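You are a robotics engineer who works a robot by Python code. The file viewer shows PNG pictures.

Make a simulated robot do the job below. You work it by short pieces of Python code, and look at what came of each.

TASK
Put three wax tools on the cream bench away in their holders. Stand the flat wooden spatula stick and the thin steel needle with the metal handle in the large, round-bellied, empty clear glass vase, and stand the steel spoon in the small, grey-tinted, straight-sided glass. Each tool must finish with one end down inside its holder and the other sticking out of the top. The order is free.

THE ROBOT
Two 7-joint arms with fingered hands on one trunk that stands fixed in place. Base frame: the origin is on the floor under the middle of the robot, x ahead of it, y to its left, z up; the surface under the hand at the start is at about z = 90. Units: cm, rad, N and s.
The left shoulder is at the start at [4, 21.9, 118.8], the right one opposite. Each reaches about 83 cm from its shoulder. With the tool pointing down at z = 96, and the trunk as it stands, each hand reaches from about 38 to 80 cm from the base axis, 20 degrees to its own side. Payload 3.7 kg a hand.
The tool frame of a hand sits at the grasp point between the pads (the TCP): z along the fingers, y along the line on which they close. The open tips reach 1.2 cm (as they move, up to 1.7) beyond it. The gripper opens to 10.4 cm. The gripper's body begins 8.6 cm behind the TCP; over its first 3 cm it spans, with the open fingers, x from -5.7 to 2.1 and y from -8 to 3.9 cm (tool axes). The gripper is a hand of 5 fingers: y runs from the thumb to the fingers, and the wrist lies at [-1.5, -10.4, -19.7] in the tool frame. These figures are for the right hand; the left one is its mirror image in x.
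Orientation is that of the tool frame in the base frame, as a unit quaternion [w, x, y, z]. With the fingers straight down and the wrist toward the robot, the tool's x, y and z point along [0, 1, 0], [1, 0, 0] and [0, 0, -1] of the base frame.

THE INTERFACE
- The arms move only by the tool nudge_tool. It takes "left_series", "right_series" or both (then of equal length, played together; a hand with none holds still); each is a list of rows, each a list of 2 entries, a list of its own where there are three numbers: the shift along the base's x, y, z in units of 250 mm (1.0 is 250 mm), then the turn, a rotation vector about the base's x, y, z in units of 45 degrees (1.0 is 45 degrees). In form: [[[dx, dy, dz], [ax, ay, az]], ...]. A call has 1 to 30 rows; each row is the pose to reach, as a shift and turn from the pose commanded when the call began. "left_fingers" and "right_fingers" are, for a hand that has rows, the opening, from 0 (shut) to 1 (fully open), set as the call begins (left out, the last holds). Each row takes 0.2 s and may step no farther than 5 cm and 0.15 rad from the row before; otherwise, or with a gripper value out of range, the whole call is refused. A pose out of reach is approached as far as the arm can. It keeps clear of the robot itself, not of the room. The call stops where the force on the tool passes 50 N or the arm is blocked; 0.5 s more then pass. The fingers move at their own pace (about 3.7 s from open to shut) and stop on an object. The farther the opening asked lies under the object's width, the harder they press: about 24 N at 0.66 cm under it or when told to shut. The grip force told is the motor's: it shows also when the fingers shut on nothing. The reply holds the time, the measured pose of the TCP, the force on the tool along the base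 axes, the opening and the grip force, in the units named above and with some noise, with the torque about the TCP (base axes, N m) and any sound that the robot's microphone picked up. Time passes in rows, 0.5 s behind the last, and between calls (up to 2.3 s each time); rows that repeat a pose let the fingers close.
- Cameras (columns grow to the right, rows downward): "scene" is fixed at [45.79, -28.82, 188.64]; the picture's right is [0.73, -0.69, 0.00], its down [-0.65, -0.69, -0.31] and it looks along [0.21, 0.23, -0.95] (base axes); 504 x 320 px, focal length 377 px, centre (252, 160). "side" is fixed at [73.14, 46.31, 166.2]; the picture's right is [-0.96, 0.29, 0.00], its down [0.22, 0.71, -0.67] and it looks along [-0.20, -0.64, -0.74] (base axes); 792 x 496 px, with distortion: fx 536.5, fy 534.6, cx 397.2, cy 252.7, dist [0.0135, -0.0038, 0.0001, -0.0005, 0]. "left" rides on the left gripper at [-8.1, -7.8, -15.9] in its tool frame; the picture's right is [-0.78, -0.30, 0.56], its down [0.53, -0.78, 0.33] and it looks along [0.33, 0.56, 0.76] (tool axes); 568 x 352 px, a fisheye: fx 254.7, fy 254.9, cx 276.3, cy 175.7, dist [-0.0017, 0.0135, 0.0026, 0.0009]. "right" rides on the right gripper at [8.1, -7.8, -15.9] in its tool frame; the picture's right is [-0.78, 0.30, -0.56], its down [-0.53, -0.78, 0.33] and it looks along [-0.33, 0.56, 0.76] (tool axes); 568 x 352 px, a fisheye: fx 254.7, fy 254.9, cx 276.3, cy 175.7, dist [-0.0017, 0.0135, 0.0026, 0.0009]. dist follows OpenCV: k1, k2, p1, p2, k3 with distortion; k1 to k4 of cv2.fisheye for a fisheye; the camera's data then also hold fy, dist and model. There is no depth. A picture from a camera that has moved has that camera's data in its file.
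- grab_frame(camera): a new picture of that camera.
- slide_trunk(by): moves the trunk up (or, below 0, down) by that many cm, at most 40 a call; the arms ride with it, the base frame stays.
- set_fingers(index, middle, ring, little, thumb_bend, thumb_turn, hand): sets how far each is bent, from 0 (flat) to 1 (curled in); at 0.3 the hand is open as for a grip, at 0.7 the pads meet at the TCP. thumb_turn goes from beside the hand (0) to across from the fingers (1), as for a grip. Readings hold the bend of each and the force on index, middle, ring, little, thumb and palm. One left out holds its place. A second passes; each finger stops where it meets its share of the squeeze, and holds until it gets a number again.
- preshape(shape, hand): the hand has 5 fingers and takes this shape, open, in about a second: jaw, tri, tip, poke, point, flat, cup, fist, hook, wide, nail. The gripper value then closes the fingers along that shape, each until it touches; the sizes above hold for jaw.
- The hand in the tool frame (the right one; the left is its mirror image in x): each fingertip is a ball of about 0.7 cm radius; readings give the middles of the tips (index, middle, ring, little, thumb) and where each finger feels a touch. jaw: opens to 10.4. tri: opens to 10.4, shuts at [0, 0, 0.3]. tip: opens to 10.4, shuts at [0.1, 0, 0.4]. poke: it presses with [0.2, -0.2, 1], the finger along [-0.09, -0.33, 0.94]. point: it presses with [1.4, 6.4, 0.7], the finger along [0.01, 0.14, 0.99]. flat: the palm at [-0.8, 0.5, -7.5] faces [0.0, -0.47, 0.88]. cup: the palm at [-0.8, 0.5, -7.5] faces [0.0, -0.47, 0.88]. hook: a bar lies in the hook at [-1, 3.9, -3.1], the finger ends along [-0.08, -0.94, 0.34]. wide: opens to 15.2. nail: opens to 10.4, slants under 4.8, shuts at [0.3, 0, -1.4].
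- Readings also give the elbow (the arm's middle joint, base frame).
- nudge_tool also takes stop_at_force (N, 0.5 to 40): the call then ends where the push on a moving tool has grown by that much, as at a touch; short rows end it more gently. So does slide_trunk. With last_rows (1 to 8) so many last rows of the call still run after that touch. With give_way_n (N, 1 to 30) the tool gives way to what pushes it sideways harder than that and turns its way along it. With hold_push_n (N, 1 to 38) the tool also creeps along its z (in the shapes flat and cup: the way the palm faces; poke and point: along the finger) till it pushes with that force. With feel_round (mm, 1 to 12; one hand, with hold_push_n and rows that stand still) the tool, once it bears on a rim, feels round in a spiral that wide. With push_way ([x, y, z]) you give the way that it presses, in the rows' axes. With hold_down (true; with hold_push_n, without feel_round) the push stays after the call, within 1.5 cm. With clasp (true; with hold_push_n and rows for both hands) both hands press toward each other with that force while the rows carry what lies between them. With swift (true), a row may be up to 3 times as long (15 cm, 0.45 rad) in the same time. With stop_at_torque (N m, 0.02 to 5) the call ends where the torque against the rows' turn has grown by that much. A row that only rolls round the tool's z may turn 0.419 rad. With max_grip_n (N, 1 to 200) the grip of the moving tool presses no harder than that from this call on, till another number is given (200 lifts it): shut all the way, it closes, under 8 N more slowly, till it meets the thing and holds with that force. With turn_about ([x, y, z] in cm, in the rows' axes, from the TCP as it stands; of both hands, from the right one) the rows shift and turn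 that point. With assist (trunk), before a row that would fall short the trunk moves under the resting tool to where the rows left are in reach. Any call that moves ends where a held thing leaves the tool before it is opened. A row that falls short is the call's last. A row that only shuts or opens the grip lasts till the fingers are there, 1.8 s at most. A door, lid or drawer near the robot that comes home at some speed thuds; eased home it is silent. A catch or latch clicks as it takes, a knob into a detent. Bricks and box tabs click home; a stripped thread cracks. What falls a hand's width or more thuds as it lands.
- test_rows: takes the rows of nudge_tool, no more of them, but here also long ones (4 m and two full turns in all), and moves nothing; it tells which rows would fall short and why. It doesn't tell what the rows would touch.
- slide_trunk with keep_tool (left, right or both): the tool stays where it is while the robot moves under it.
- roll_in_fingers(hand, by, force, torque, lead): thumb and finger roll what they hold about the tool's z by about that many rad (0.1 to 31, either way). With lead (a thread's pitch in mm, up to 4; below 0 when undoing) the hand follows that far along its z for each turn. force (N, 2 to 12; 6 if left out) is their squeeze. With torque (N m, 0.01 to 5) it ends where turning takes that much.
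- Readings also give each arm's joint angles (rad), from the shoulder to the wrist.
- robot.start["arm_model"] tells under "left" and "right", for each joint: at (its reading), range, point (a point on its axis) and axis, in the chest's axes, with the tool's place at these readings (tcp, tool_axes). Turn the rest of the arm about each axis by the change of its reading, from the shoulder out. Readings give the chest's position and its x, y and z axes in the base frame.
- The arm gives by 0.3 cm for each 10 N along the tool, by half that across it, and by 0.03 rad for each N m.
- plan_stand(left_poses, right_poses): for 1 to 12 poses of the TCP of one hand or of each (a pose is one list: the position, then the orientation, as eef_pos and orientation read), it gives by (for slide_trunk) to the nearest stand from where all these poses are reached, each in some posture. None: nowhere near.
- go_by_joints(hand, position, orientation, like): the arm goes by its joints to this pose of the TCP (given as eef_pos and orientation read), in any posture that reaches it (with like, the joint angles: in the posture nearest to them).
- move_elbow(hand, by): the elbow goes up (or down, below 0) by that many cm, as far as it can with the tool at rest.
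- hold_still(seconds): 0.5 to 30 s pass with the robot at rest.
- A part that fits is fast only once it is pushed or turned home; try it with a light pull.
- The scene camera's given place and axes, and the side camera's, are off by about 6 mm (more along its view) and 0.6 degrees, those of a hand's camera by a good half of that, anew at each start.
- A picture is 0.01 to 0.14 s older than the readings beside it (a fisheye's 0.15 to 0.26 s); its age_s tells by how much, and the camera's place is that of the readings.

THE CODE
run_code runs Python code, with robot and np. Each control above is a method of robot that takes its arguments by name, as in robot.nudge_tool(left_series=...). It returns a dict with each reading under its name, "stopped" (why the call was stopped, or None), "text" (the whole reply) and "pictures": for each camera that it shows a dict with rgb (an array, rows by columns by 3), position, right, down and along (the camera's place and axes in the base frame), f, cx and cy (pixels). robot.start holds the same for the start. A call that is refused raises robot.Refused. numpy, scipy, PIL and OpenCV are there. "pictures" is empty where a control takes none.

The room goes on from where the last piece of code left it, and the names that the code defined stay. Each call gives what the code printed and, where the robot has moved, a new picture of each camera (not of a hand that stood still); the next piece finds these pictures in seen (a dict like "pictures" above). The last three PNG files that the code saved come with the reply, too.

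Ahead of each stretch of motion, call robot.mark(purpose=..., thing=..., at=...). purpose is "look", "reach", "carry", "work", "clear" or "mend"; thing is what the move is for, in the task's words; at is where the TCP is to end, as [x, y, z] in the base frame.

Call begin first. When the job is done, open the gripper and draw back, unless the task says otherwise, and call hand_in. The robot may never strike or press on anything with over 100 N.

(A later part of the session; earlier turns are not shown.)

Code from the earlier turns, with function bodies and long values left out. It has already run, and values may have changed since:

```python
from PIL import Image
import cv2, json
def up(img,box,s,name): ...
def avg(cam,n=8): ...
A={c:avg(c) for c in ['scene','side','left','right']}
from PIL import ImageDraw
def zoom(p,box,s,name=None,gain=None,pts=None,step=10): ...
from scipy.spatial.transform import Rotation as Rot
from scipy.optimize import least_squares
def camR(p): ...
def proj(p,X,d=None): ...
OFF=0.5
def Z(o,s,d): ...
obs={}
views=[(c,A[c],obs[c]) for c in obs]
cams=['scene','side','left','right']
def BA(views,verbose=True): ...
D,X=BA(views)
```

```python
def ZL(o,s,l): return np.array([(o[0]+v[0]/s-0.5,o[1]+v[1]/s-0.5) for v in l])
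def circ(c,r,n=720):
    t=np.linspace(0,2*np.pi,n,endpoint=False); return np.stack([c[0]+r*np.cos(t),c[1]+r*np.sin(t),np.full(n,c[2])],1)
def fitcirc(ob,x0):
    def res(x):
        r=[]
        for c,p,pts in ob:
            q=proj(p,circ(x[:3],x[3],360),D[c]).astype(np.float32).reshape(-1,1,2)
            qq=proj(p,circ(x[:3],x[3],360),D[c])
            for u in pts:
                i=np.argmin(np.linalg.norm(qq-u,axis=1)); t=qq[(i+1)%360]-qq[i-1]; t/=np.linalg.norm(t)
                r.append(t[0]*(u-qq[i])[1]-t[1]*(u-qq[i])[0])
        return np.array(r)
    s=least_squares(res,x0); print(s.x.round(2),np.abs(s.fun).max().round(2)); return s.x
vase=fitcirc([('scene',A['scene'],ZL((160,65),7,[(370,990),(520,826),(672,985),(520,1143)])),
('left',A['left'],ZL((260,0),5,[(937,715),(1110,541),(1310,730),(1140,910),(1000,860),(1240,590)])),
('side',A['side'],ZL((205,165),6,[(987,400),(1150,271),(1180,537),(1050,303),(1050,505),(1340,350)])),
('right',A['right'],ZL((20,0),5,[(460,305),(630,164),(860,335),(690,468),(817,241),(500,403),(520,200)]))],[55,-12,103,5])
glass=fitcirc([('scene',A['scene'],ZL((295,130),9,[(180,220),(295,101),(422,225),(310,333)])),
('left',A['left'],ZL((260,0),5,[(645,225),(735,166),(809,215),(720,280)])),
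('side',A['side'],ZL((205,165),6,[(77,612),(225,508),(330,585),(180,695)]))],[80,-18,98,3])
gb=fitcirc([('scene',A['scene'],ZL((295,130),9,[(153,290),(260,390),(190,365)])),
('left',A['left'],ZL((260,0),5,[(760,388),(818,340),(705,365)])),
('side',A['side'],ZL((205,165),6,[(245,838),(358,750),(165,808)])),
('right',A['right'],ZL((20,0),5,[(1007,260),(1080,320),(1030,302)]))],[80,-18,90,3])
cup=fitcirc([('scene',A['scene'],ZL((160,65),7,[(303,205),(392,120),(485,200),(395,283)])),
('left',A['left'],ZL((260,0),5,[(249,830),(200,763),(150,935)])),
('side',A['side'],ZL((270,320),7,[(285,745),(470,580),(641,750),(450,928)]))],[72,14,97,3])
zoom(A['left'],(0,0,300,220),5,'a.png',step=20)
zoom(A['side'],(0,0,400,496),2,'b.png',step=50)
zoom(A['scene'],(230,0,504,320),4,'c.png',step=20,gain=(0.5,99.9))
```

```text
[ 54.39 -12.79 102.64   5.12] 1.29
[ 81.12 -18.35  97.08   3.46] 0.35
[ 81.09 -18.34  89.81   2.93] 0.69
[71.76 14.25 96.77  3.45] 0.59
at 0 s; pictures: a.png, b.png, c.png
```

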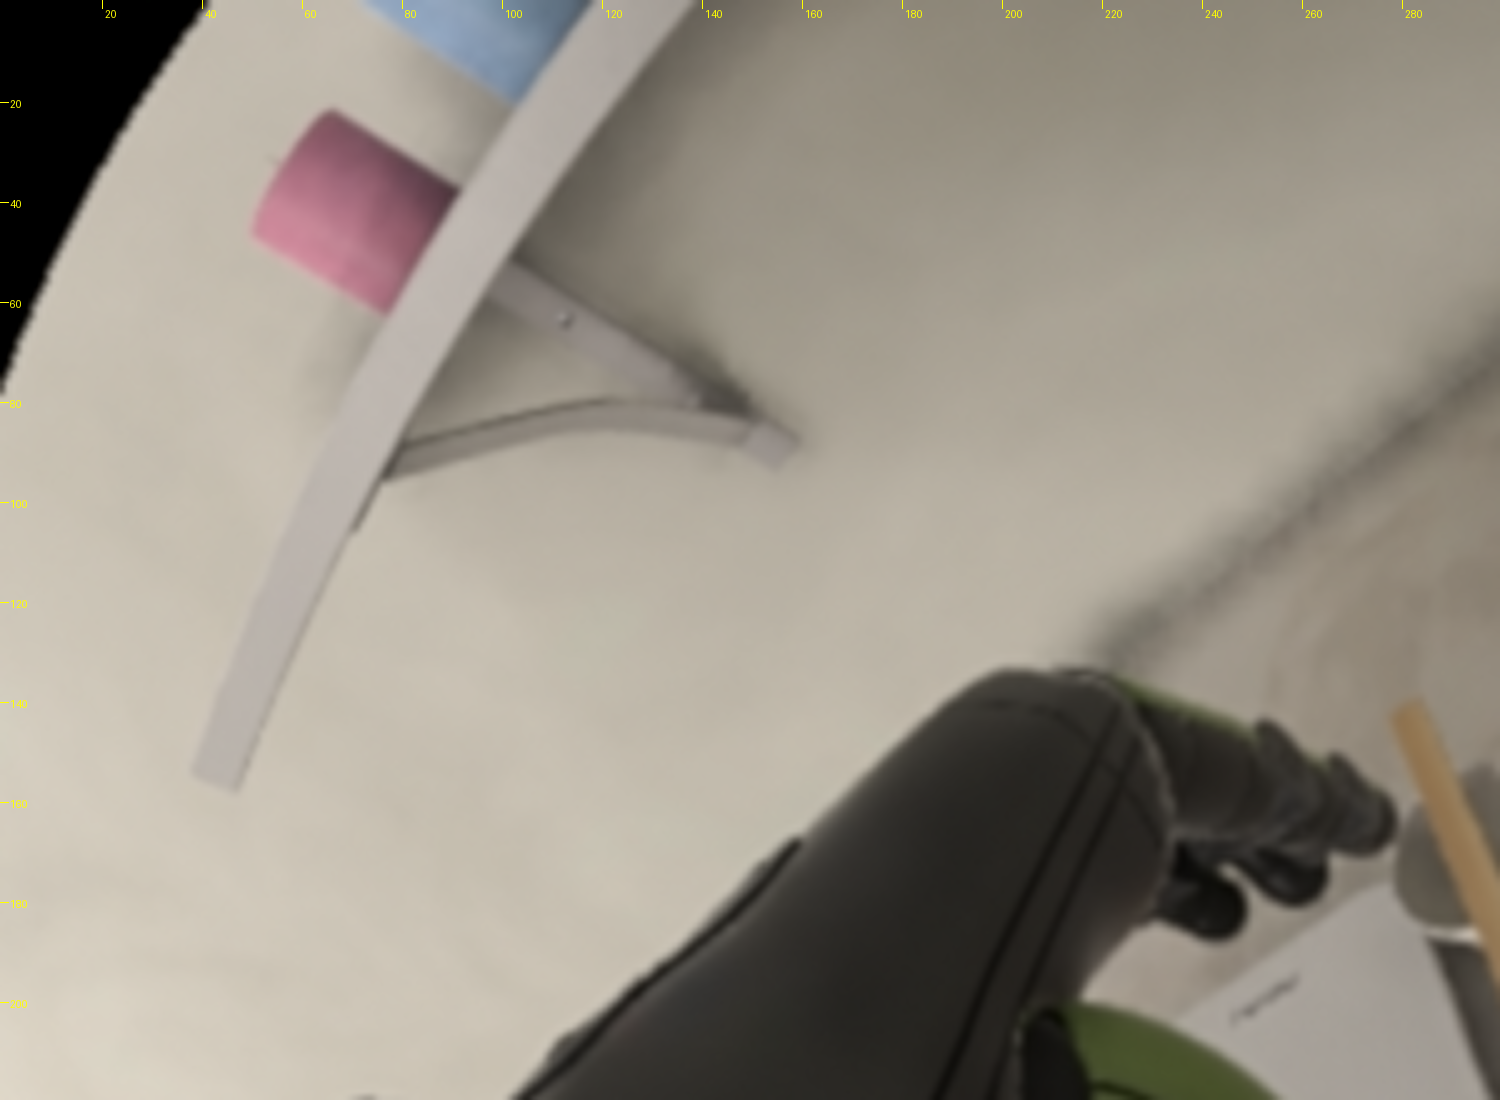

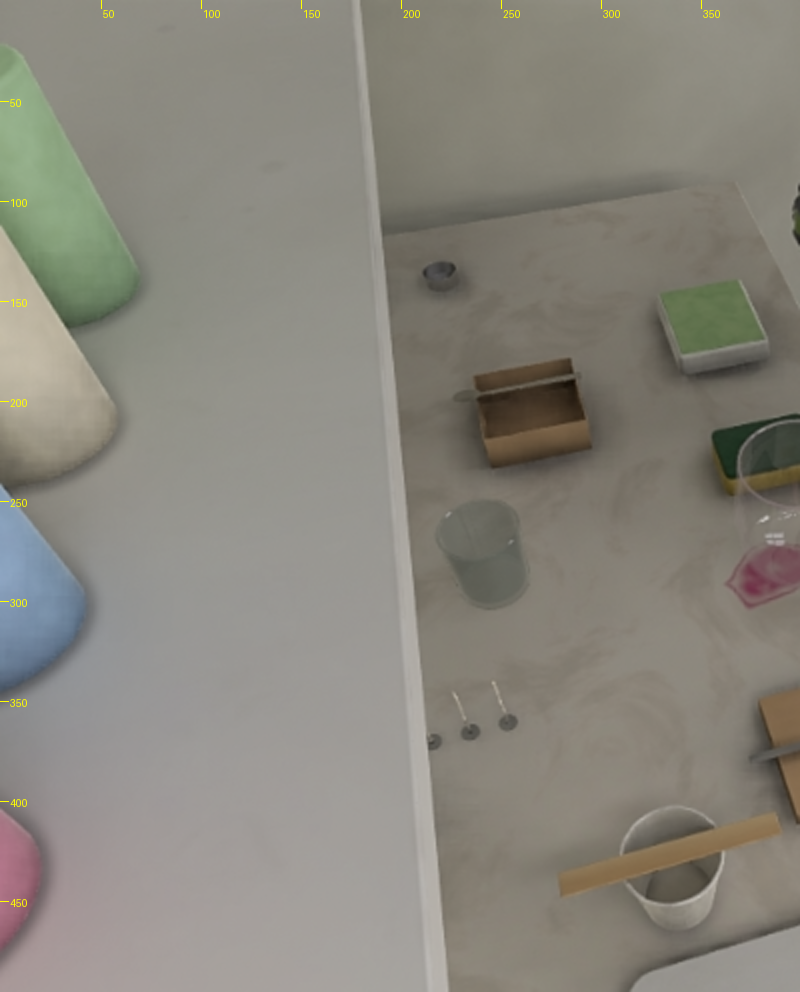

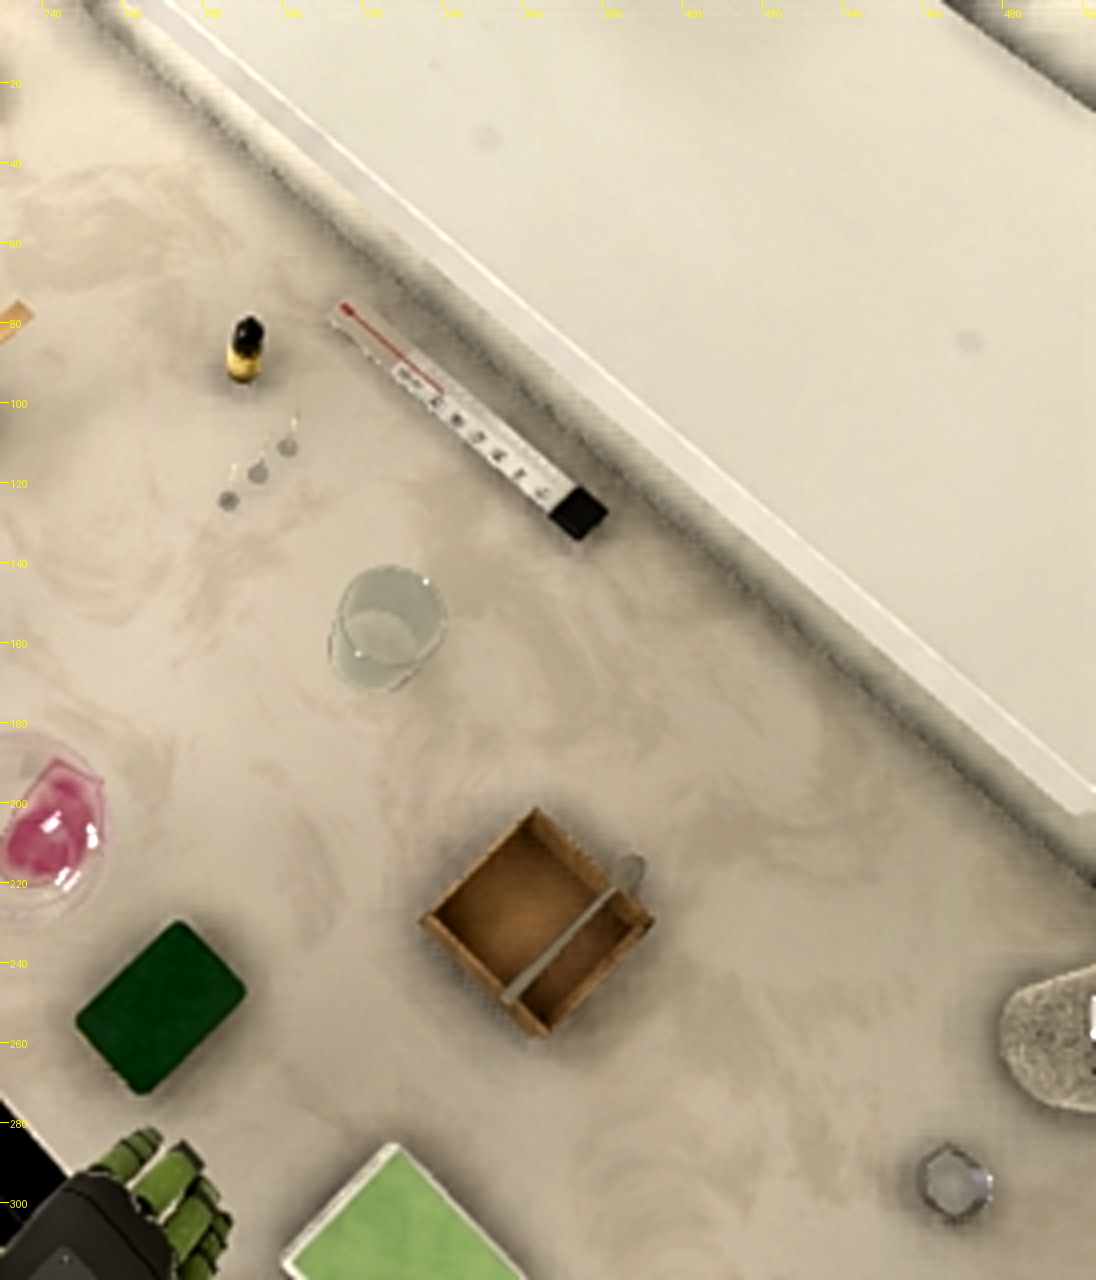

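```python
A2={c:avg(c,24) for c in ['side','left','right','scene']}
def ray(c,p,uv):
    f=lambda x: proj(p,np.array(p['position'])+camR(p).T@(D[c][:3]+100*np.array([np.sin(np.hypot(*x))*x[0]/(np.hypot(*x)+1e-9),np.sin(np.hypot(*x))*x[1]/(np.hypot(*x)+1e-9),np.cos(np.hypot(*x))])),D[c])[0]-uv
    x=least_squares(f,[(uv[0]-p['cx'])/p['f']+1e-3,(uv[1]-p['cy'])/p['f']]).x; t=np.hypot(*x)
    return np.array(p['position'])+camR(p).T@D[c][:3], camR(p).T@np.array([np.sin(t)*x[0]/t,np.sin(t)*x[1]/t,np.cos(t)])
def onz(c,p,uv,z):
    o,d=ray(c,p,np.array(uv,float)); return o+d*(z-o[2])/d[2]
for z in (132,134,136): print(z,onz('side',A['side'],(200,330),z),onz('scene',A['scene'],(400,110),z))
o,d=ray('left',A['left'],np.array([47.,158.])); print(o+d*(79-o[0])/d[0])
print('edge',onz('scene',A['scene'],(200,239),89.85),onz('scene',A['scene'],(160,195),89.85))
print('scale',onz('side',A['side'],(345,479),91.7),onz('side',A['side'],(447,447),91.7))
def enh(p,box,s,name):
    x0,y0,x1,y1=box; c=p['fl'][y0:y1,x0:x1]
    g=(c[...,0]+c[...,2])/2-c[...,1]; l=c.mean(2)
    g=np.clip((g-np.median(g))*30+100,0,255); l=np.clip((l-cv2.GaussianBlur(l,(0,0),4))*18+128,0,255)
    im=np.hstack([cv2.resize(g,None,fx=s,fy=s,interpolation=cv2.INTER_CUBIC),cv2.resize(l,None,fx=s,fy=s,interpolation=cv2.INTER_CUBIC)])
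    Image.fromarray(np.clip(im,0,255).astype(np.uint8)).save(name)
enh(A2['right'],(90,20,205,150),7,'a.png'); enh(A2['left'],(425,95,540,215),7,'b.png'); enh(A2['side'],(345,200,445,320),7,'c.png')
```

```text
132 [ 80.54   20.327 132.   ] [ 81.724 -25.117 132.   ]
134 [ 80.11  21.87 134.  ] [ 80.454 -25.238 134.   ]
136 [ 79.68   23.412 136.   ] [ 79.184 -25.358 136.   ]
[ 79.     43.585 133.13 ]
edge [ 43.156 -11.057  89.85 ] [42.885  5.005 89.85 ]
scale [72.034 19.483 91.7  ] [57.409 19.398 91.7  ]
at 0 s; pictures: a.png, b.png, c.png
```

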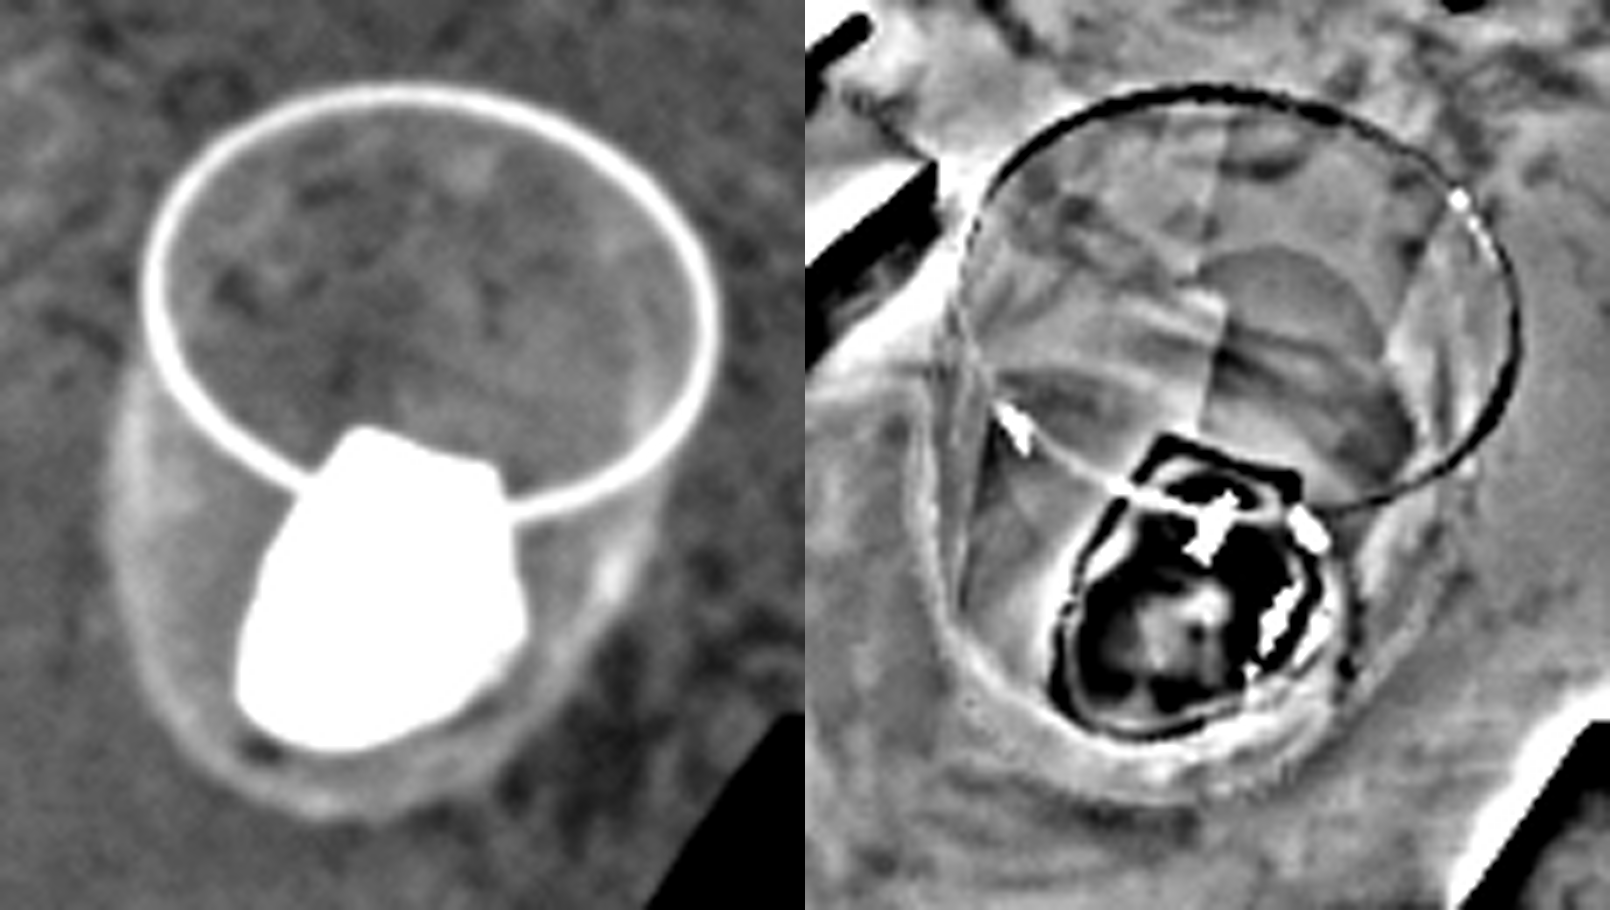

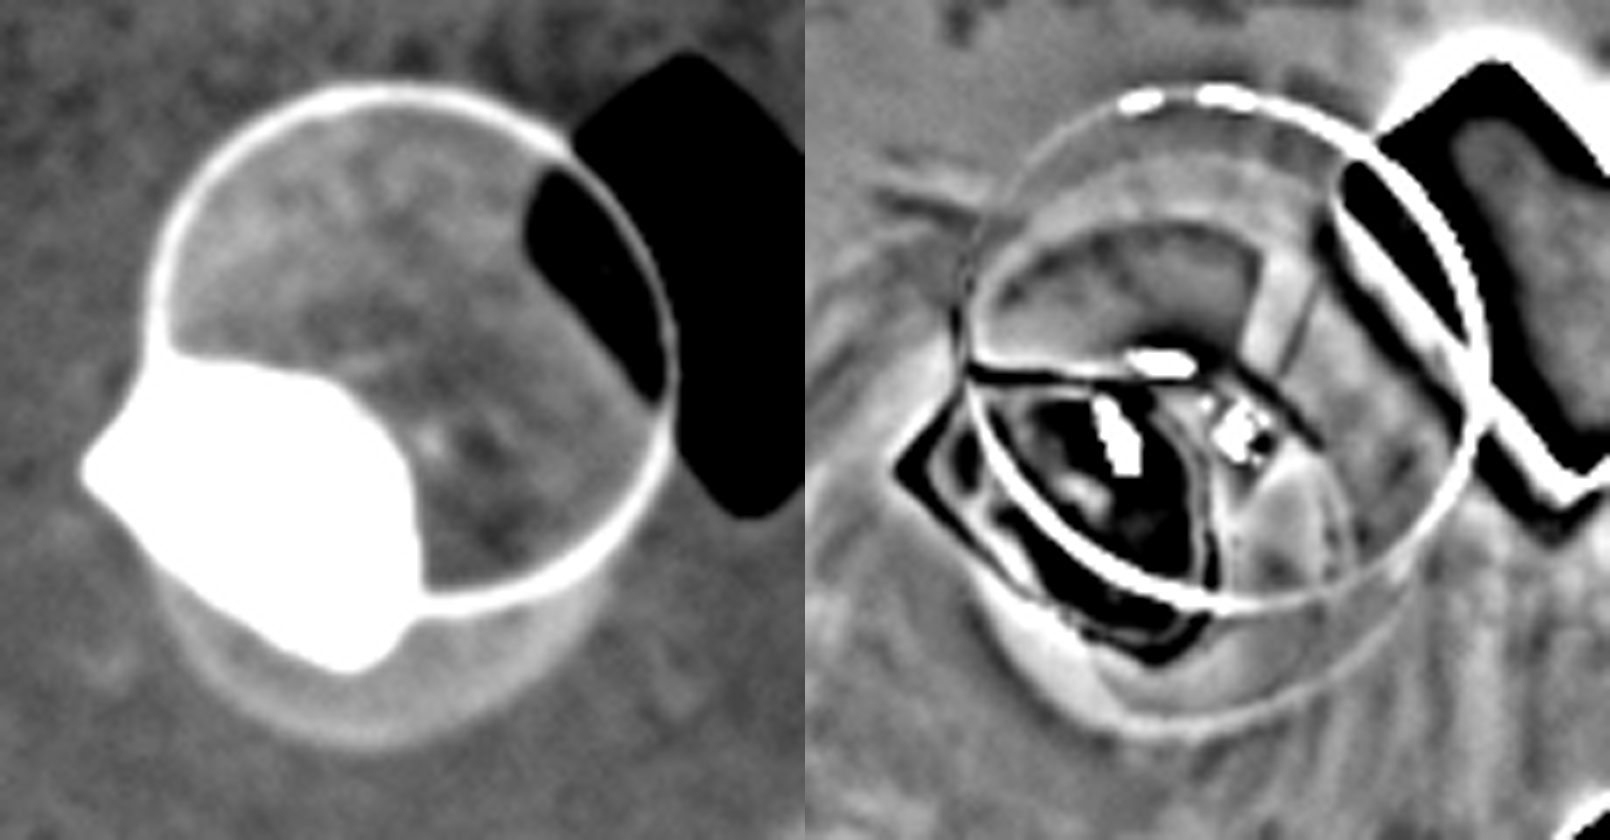

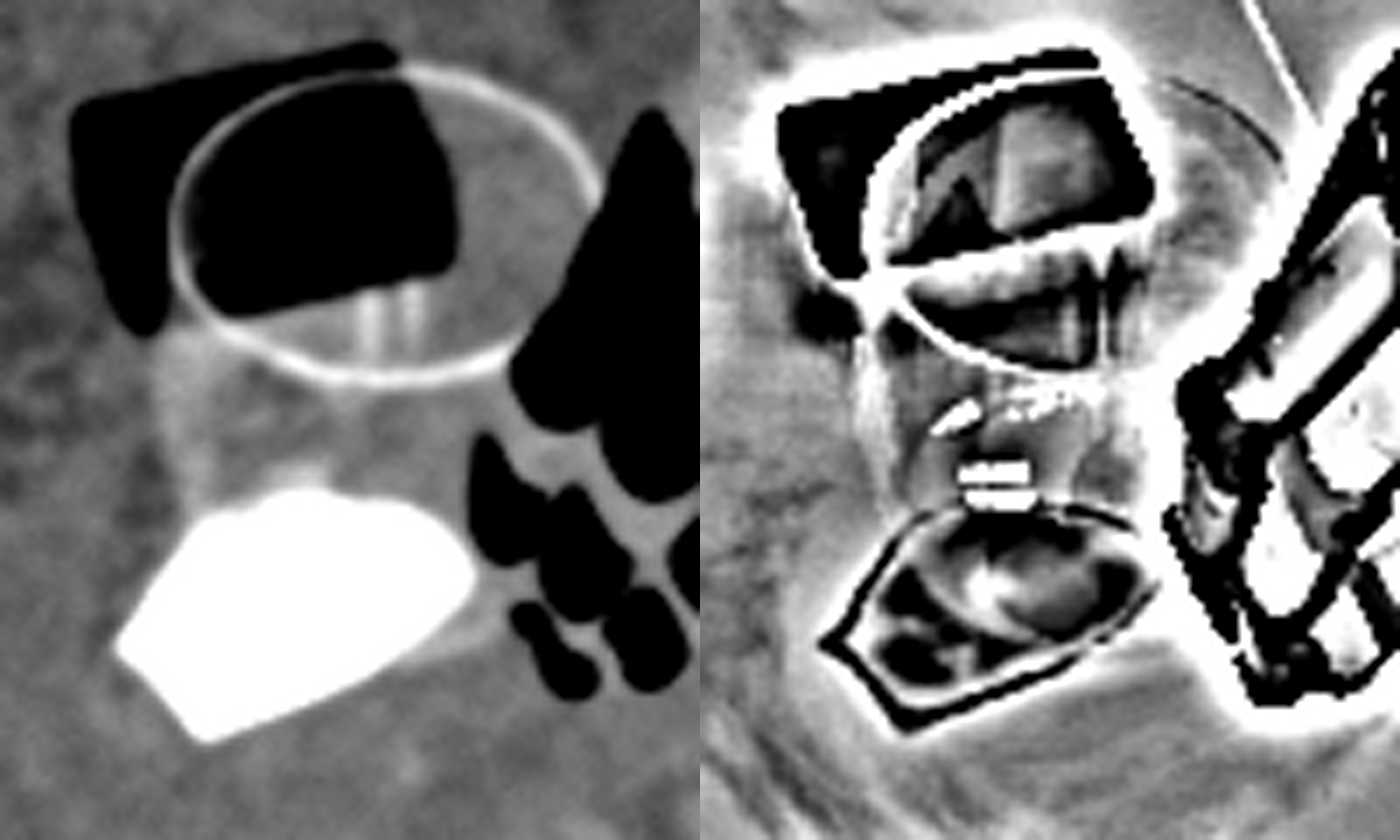

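```python
vase=fitcirc([('scene',A['scene'],ZL((160,65),7,[(370,990),(520,826),(672,985),(520,1143)])),
('left',A['left'],ZL((425,95),7,[(157,310),(400,95),(670,360),(450,606),(600,555),(230,160)])),
('side',A['side'],ZL((345,200),7,[(176,230),(400,74),(390,379),(560,135),(240,335)])),
('right',A['right'],ZL((90,20),7,[(152,280),(410,94),(709,320),(520,510),(215,432),(650,190),(230,142)]))],[55,-12,103,5])
# upper bounds of the profile from the outline
out={'right':ZL((90,20),7,[(132,360),(106,480),(112,620),(160,740),(250,805),(350,818),(470,778),(570,680),(640,580),(668,490)]),
'left':ZL((425,95),7,[(165,610),(240,712),(360,748),(480,718),(570,650)])}
for z in (90,90.5,91,92,93,94,96,98,100):
    print(z,[round(min(np.linalg.norm(onz(c,A[c],u,z)[:2]-vase[:2]) for u in out[c]),2) for c in out])
AM=robot.start['arm_model']
chest0=np.array(robot.start['chest position']); chestR=np.array(robot.start['chest axes']).T
def fk(h,q,dz=0):
    m=AM[h]; T=np.eye(4); pts=[]
    for i in range(7):
        a=np.array(m['axis'][i]); a/=np.linalg.norm(a); p=np.array(m['point'][i])
        pts.append(T[:3,:3]@p+T[:3,3])
        R=Rot.from_rotvec(a*(q[i]-m['at'][i])).as_matrix(); M=np.eye(4); M[:3,:3]=R; M[:3,3]=p-R@p; T=T@M
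    c=chest0+[0,0,dz]
    return chestR@(T[:3,:3]@np.array(m['tcp'])+T[:3,3])+c, chestR@T[:3,:3]@np.array(m['tool_axes']).T, np.array(pts)@chestR.T+c
def ik(h,p,R,q0,dz=0,w=0.02):
    rg=np.array(AM[h]['range']); q0=np.clip(q0,rg[:,0]+.031,rg[:,1]-.031)
    def f(q):
        a,B,_=fk(h,q,dz); return np.concatenate([a-p,20*Rot.from_matrix(B@R.T).as_rotvec(),w*(q-q0)])
    s=least_squares(f,q0,bounds=(rg[:,0]+.03,rg[:,1]-.03),max_nfev=60); return s.x,np.linalg.norm(s.fun[:6])
def Ryz(y,z):
    y=np.array(y,float);z=np.array(z,float);z/=np.linalg.norm(z);y-=z*(y@z);y/=np.linalg.norm(y); return np.stack([np.cross(y,z),y,z],1)
def RV(ax,deg): ax=np.array(ax,float); return Rot.from_rotvec(ax/np.linalg.norm(ax)*np.radians(deg)).as_matrix()
def pitchR(ysign,b): return Ryz([0,ysign,0],[np.cos(np.radians(b)),0,-np.sin(np.radians(b))])
def sols(h,p,R,dz=0,n=8):
    rng=np.random.default_rng(0); rg=np.array(AM[h]['range']); out=[]
    for i in range(n):
        q0=np.array(AM[h]['at']) if i==0 else rng.uniform(rg[:,0],rg[:,1])*0.7
        q,e=ik(h,np.array(p,float),R,q0,dz)
        if e<0.05: out.append((q.round(2),fk(h,q,dz)[2][3].round(0),fk(h,q,dz)[2][5].round(0)))
    return out
for h in('left','right'): print(fk(h,AM[h]['at'])[0])
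for b in (90,82,75):
    for h,ys in (('left',-1),('left',1),('right',1)):
        print('needle',b,h,ys,sols(h,[63.3,6.25,92],pitchR(ys,b),n=3)[:2])
```

```text
[ 54.35 -12.78 102.66   5.07] 1.09
90 [np.float64(3.9), np.float64(4.34)]
90.5 [np.float64(4.16), np.float64(4.46)]
91 [np.float64(4.42), np.float64(4.59)]
92 [np.float64(4.78), np.float64(4.83)]
93 [np.float64(5.15), np.float64(5.09)]
94 [np.float64(5.28), np.float64(5.29)]
96 [np.float64(5.6), np.float64(5.59)]
98 [np.float64(5.61), np.float64(5.68)]
100 [np.float64(5.23), np.float64(5.86)]
[ 52.889   9.48  118.35 ]
[ 41.564 -30.862 110.341]
needle 90 left -1 []
needle 90 left 1 []
needle 90 right 1 []
needle 82 left -1 [(array([ 1.32,  0.22, -1.17,  0.7 ,  1.72, -1.23, -1.28]), array([ 35.,  27., 112.]), array([ 62.,  17., 112.])), (array([ 1.71,  0.12, -2.48,  0.7 , -0.03,  0.94,  1.5 ]), array([ 36.,  25., 122.]), array([ 62.,  17., 112.]))]
needle 82 left 1 []
needle 82 right 1 [(array([ 1.55, -0.23, -2.54,  0.24,  0.01,  1.06,  1.66]), array([ 35., -14., 117.]), array([ 62.,  -4., 112.])), (array([ 1.33, -0.32,  0.23,  0.24, -2.83,  1.31,  1.7 ]), array([ 34., -12., 114.]), array([ 62.,  -4., 112.]))]
needle 75 left -1 [(array([ 1.28,  0.32, -1.19,  0.93,  1.66, -1.11, -1.22]), array([ 34.,  30., 111.]), array([ 60.,  17., 111.])), (array([ 1.79,  0.18, -2.5 ,  0.93, -0.  ,  0.72,  1.41]), array([ 35.,  26., 124.]), array([ 60.,  17., 111.]))]
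needle 75 left 1 [(array([ 1.32, -0.18, -1.26,  0.61,  0.5 , -1.83,  2.33]), array([ 34.,  14., 112.]), array([ 57.,  -4., 111.])), (array([ 1.13, -0.33, -0.5 ,  0.61,  2.76,  1.84, -1.08]), array([ 32.,  11., 108.]), array([ 57.,  -4., 111.]))]
needle 75 right 1 [(array([ 1.67, -0.07, -2.32,  0.69, -0.26,  0.73,  1.7 ]), array([ 36., -18., 121.]), array([ 60.,  -4., 111.])), (array([ 1.1 , -0.36,  0.12,  0.69, -2.83,  1.42,  1.71]), array([ 31., -11., 107.]), array([ 60.,  -4., 111.]))]
at 0 s; pictures: none, as the robot has not moved
```

```python
from scipy.spatial.transform import Slerp
from scipy.interpolate import PchipInterpolator
S=robot.start
def pose(h,r=None):
    r=r or S; q=r[h+'_orientation']; return np.array(r[h+'_eef_pos'],float),Rot.from_quat([q[1],q[2],q[3],q[0]]).as_matrix()
def torows(h,poses):
    p0,R0=pose(h)
    return [[((np.array(p)-p0)/25).tolist(),(Rot.from_matrix(R@R0.T).as_rotvec()/(np.pi/4)).tolist()] for p,R in poses]
def path(h,wps,v=3.0,w=0.11,start=None,nmin=3):
    W=[start or pose(h)]+[(np.array(p,float),R) for p,R in wps]
    t=[0]
    for (a,Ra),(b,Rb) in zip(W[:-1],W[1:]): t.append(t[-1]+max(np.linalg.norm(b-a)/v,Rot.from_matrix(Rb@Ra.T).magnitude()/w,0.3))
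    t=np.array(t); n=max(nmin,int(np.ceil(t[-1]))+2)
    sp=np.minimum(1,np.minimum(np.arange(1,n+1),np.arange(n,0,-1))/3); s=np.cumsum(sp)/sp.sum()*t[-1]; s[-1]=t[-1]
    Pp=PchipInterpolator(t,np.array([x[0] for x in W]))(s); Rr=Slerp(t,Rot.from_matrix([x[1] for x in W]))(s).as_matrix()
    return list(zip(Pp,Rr))
def sim(h,wps,q=None,dz=0):
    q=np.array(q if q is not None else S[h+'_joint angles']); st=pose(h)
    cam=np.array([8.1 if h=='right' else -8.1,-7.8,-15.9])
    for wp in wps:
        em=0
        for p,R in path(h,[wp],start=st): q,e=ik(h,p,R,q,dz); em=max(em,e)
        st=(np.array(wp[0],float),wp[1]); J=fk(h,q,dz)[2]
        print(np.round(wp[0],1),q.round(2),'err',round(em,2),'elb',J[3].round(0),'wr',J[5].round(0),'cam',(st[0]+st[1]@cam).round(0))
Rn=pitchR(-1,82)
Rnf=RV([0,0,1],-10)@pitchR(-1,12)
Rs=pitchR(-1,40)
Rsf=RV([0,0,1],90)@pitchR(-1,40+90-13)
LW=[([63,6.25,97],Rn),([63.3,6.25,92.1],Rn),([62,5,108],Rn),([55,-12.8,118],Rnf),([59,-13.6,104],Rnf),([57,-10,110],Rnf),([62,14.3,100],Rs),([65,14.3,97.1],Rs),([63,13,106],Rs),([54.3,-15,119],Rsf),([54.3,-18,104],Rsf)]
sim('left',LW)
print(robot.test_rows(left_series=torows('left',LW))['text'])
Rp=pitchR(-1,55)
Rpf=RV([0,0,1],180)@pitchR(-1,55+90+10)
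RW=[([69,-39.6,99],Rp),([71.8,-39.6,94.2],Rp),([72,-39,105],Rp),([79,-19,110],Rpf),([79,-18.3,101],Rpf)]
sim('right',RW)
print(robot.test_rows(right_series=torows('right',RW))['text'])
```

```text
[63.   6.2 97. ] [ 1.37  0.24 -1.09  0.78  1.66 -1.32 -1.19] err 0.0 elb [ 35.  28. 113.] wr [ 62.  17. 117.] cam [ 53.  14. 112.]
[63.3  6.2 92.1] [ 1.3   0.21 -1.1   0.7   1.65 -1.26 -1.28] err 0.0 elb [ 35.  27. 111.] wr [ 62.  17. 112.] cam [ 53.  14. 107.]
[ 62   5 108] [ 1.55  0.22 -1.07  0.8   1.69 -1.46 -1.06] err 0.0 elb [ 35.  27. 119.] wr [ 61.  15. 128.] cam [ 52.  13. 123.]
[ 55.  -12.8 118. ] [ 1.35  0.24 -1.17  1.83  0.49 -0.87 -0.57] err 0.0 elb [ 35.  28. 113.] wr [ 38.   1. 124.] cam [ 39.  -2. 113.]
[ 59.  -13.6 104. ] [ 1.07  0.22 -1.24  1.62  0.21 -0.58 -0.57] err 0.0 elb [ 32.  27. 104.] wr [ 42.  -0. 110.] cam [43. -3. 99.]
[ 57 -10 110] [ 1.18  0.34 -1.22  1.82  0.36 -0.7  -0.58] err 0.0 elb [ 33.  31. 108.] wr [ 40.   4. 116.] cam [ 41.   1. 105.]
[ 62.   14.3 100. ] [ 1.29  0.84 -1.34  1.66  1.36 -0.58 -1.07] err 0.0 elb [ 26.  44. 113.] wr [ 48.  25. 114.] cam [ 45.  22. 104.]
[65.  14.3 97.1] [ 1.25  0.76 -1.34  1.49  1.45 -0.54 -1.23] err 0.0 elb [ 27.  42. 112.] wr [ 51.  25. 111.] cam [ 48.  22. 101.]
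[ 63  13 106] [ 1.41  0.79 -1.3   1.63  1.41 -0.7  -1.04] err 0.0 elb [ 28.  43. 115.] wr [ 49.  23. 120.] cam [ 46.  21. 110.]
[ 54.3 -15.  119. ] [ 1.64 -0.02 -1.06  1.31  0.98 -1.48  1.37] err 0.0 elb [ 36.  20. 122.] wr [ 44.  -5. 136.] cam [ 46. -15. 137.]
[ 54.3 -18.  104. ] [ 1.38 -0.02 -1.25  1.37  0.76 -1.29  1.49] err 0.0 elb [ 35.  19. 113.] wr [ 44.  -8. 121.] cam [ 46. -18. 122.]
every row is in reach
left fingertips at the last pose, as now bent (base frame): [[59.9, -18.5, 104.1], [60.0, -17.0, 103.2], [60.1, -15.3, 102.8], [59.8, -13.1, 103.8], [48.2, -17.9, 103.9]]
[ 69.  -39.6  99. ] [-1.12  2.54  0.6   1.33  1.16 -0.96  2.7 ] err 2.63 elb [ 29. -39. 129.] wr [ 54. -31. 115.] cam [ 67. -32. 117.]
[ 71.8 -39.6  94.2] [-1.12  2.54  0.48  1.34  1.14 -0.77  2.78] err 6.57 elb [ 29. -39. 129.] wr [ 53. -33. 113.] cam [ 69. -32. 112.]
[ 72 -39 105] [-1.12  2.54  0.76  1.21  1.2  -1.04  2.51] err 6.17 elb [ 29. -39. 129.] wr [ 56. -31. 121.] cam [ 70. -31. 123.]
[ 79 -19 110] [-1.12  2.54  0.74  1.25 -2.26 -0.24  2.97] err 5.97 elb [ 29. -39. 129.] wr [ 55. -30. 120.] cam [ 61. -27. 109.]
[ 79.  -18.3 101. ] [-1.12  2.54  0.62  1.35 -1.94 -0.26  2.68] err 9.48 elb [ 29. -39. 129.] wr [ 53. -30. 115.] cam [ 61. -26. 100.]
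right hand would fall short: row 1, 2, 3, 4, 5 (row 1: joint 1, 2 at its end (1 is at the shoulder); short by 1.9 cm and 0.087 rad; another posture of the arm reaches the last pose; with assist the robot looks for a place from which the rows are in reach)
right fingertips at the last pose, as now bent (base frame): [[78.9, -12.4, 100.4], [79.7, -12.3, 101.9], [80.1, -12.3, 103.6], [79.0, -12.5, 105.8], [79.1, -24.1, 101.0]]
at 0 s; pictures: scene, side
```

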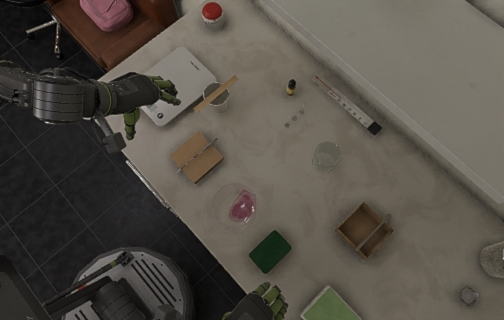

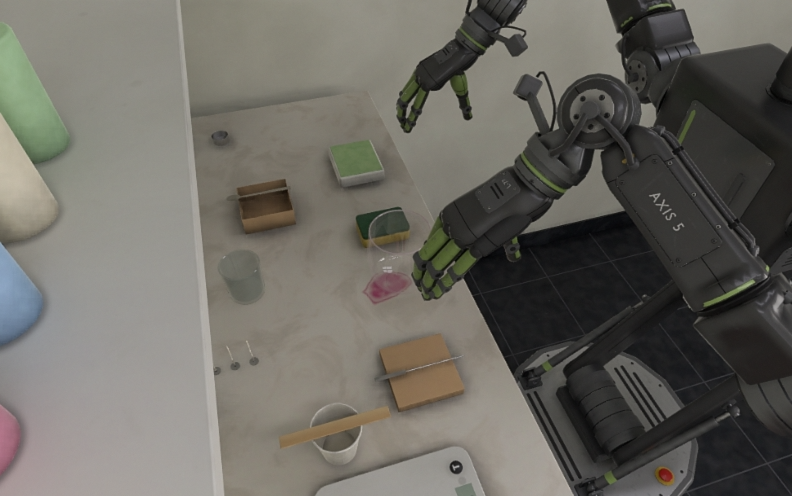

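```python
def show(h,r=None):
    r=r or S
    print('stopped',r.get('stopped'),'t',r.get('time_s'))
    for k in('eef_pos','orientation','force','ft_torque','opening','grasp_force','bend','finger forces','fingertips','joint angles','elbow'): print(' ',k,r.get(h+'_'+k))
    for k in r:
        if 'touch' in k or 'sound' in k: print(' ',k,r[k])
def go(h,wps,f=None,v=3.0,w=0.11,hold=0,nmin=3,**kw):
    global S
    ps=path(h,wps,v,w,nmin=nmin); ps+= [ps[-1]]*hold
    assert len(ps)<=30,len(ps)
    a={h+'_series':torows(h,ps)}
    if f is not None: a[h+'_fingers']=f
    S=robot.nudge_tool(**a,**kw); return S
robot.mark(purpose='reach',thing='thin steel needle with the metal handle',at=[63.3,6.25,92.1])
S=robot.preshape(shape='tip',hand='left'); show('left')
go('left',[([60.5,6.3,105],RV([0,0,1],15)@Rn),([62.7,6.25,95.5],Rn)],f=0.24,w=0.10)
print(S['text'])
```

```text
stopped None t 0.9
  eef_pos [53.08, 9.25, 118.27]
  orientation [-0.002, 0.707, 0.707, 0.0]
  force [0.3, 0.2, -0.2]
  ft_torque [-0.01, -0.01, 0.0]
  opening 10.35
  grasp_force 0.0
  bend [0.31, 0.9, 0.92, 0.92, 0.3, 0.97]
  finger forces [0.1, 0.0, 0.0, 0.0, 0.1, 0.0]
  fingertips [[0.04, 5.85, 0.29], [0.87, -0.24, -4.22], [2.46, -0.81, -5.06], [3.62, -0.96, -5.46], [0.03, -5.83, 0.26]]
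  joint angles [1.751, 0.483, -1.175, 1.651, 1.169, -1.756, 1.047]
  elbow [32.41, 35.16, 124.92]
time_s: 5.9
left_eef_pos: [62.65, 6.46, 95.53]
left_orientation: [0.003, 0.998, -0.001, 0.068]
left_force: [0.0, 0.8, -0.3]
left_ft_torque: [-0.03, -0.02, -0.02]
left_opening: 2.28
left_grasp_force: 0.0
left_shape: tip
left_bend: [0.6, 0.93, 0.95, 0.96, 0.62, 1.0]
left_finger forces: [0.1, 0.0, 0.1, 0.1, 0.0, 0.0]
left_fingertips: [[0.02, 1.89, 0.41], [0.9, -0.4, -4.67], [2.54, -0.69, -5.52], [3.62, -0.81, -6.21], [0.04, -1.98, 0.37]]
left_joint angles: [1.326, 0.267, -1.075, 0.826, 1.641, -1.311, -1.187]
left_elbow: [34.3, 28.76, 112.3]
right_eef_pos: [41.7, -31.08, 110.23]
right_orientation: [-0.001, 0.707, 0.707, 0.0]
right_force: [-0.9, 0.2, 1.0]
right_ft_torque: [0.01, -0.02, 0.03]
right_opening: 10.34
right_grasp_force: 0.0
right_shape: jaw
right_bend: [0.3, 0.3, 0.3, 0.3, 0.3, 0.97]
right_finger forces: [0.0, 0.1, 0.1, 0.1, 0.0, 0.0]
right_fingertips: [[0.64, 5.8, 0.25], [-1.15, 5.91, 0.37], [-2.79, 5.98, 0.07], [-4.33, 5.67, -1.82], [0.04, -5.87, 0.22]]
right_joint angles: [-0.051, 2.194, 0.154, 2.208, 1.627, -0.796, 0.888]
right_elbow: [6.63, -47.53, 137.61]
left joints allow a turn about the tool's z of: [0.175, -3.142]
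trunk travel left (down, up): [-42.5, 4.6]
chest position: [0.33, -0.04, 118.74]
chest axes: [[1.0, 0.0, -0.0023], [0.0, 1.0, 0.0011], [0.0023, -0.0011, 1.0]]
at 6 s; pictures: scene, left, side
```

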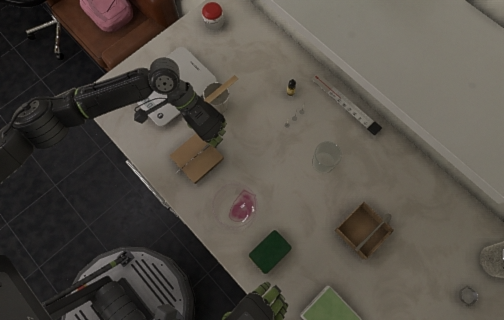

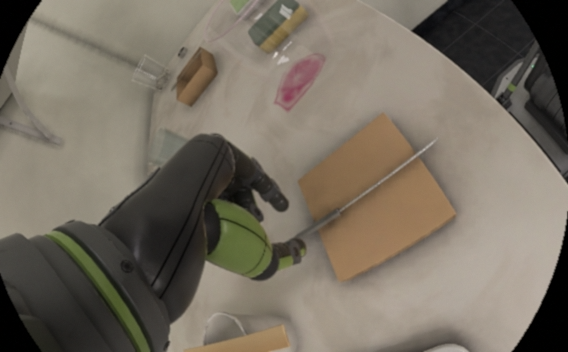

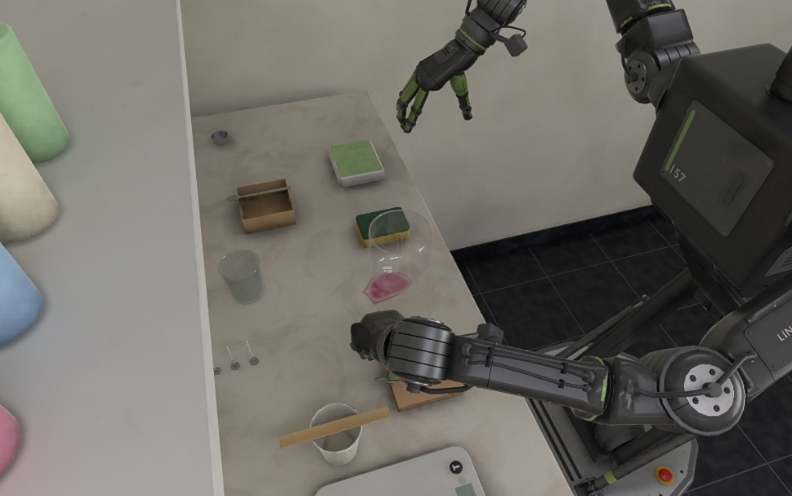

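```python
L1=avg('left',6)
def tips(h,r=None):
    r=r or S; p,R=pose(h,r); return p+np.array(r[h+'_fingertips'])@R.T
def ballpts(c,p,ctr,r=0.7,n=16):
    d=ctr-np.array(p['position']); d/=np.linalg.norm(d); a=np.cross(d,[0.3,0.2,1]); a/=np.linalg.norm(a); b=np.cross(d,a)
    t=np.linspace(0,2*np.pi,n,endpoint=False); return proj(p,ctr+r*(np.outer(np.cos(t),a)+np.outer(np.sin(t),b)),D[c])
tp=tips('left'); print(tp, L1['position'])
pts=np.vstack([proj(L1,list(X.values()),D['left']),ballpts('left',L1,tp[0]),ballpts('left',L1,tp[4])])
zoom(L1,(250,100,470,290),7,'a.png',pts=pts)
zoom(L1,(160,0,340,120),7,'b.png',pts=pts)
zoom(L1,(180,290,320,352),7,'c.png',pts=pts)
```

```text
[[ 62.721   4.567  95.138]
 [ 62.909   6.887 100.276]
 [ 64.419   7.18  101.339]
 [ 65.396   7.302 102.169]
 [ 62.745   8.438  95.157]] [ 52.31  14.41 110.01]
at 6 s; pictures: a.png, b.png, c.png
```

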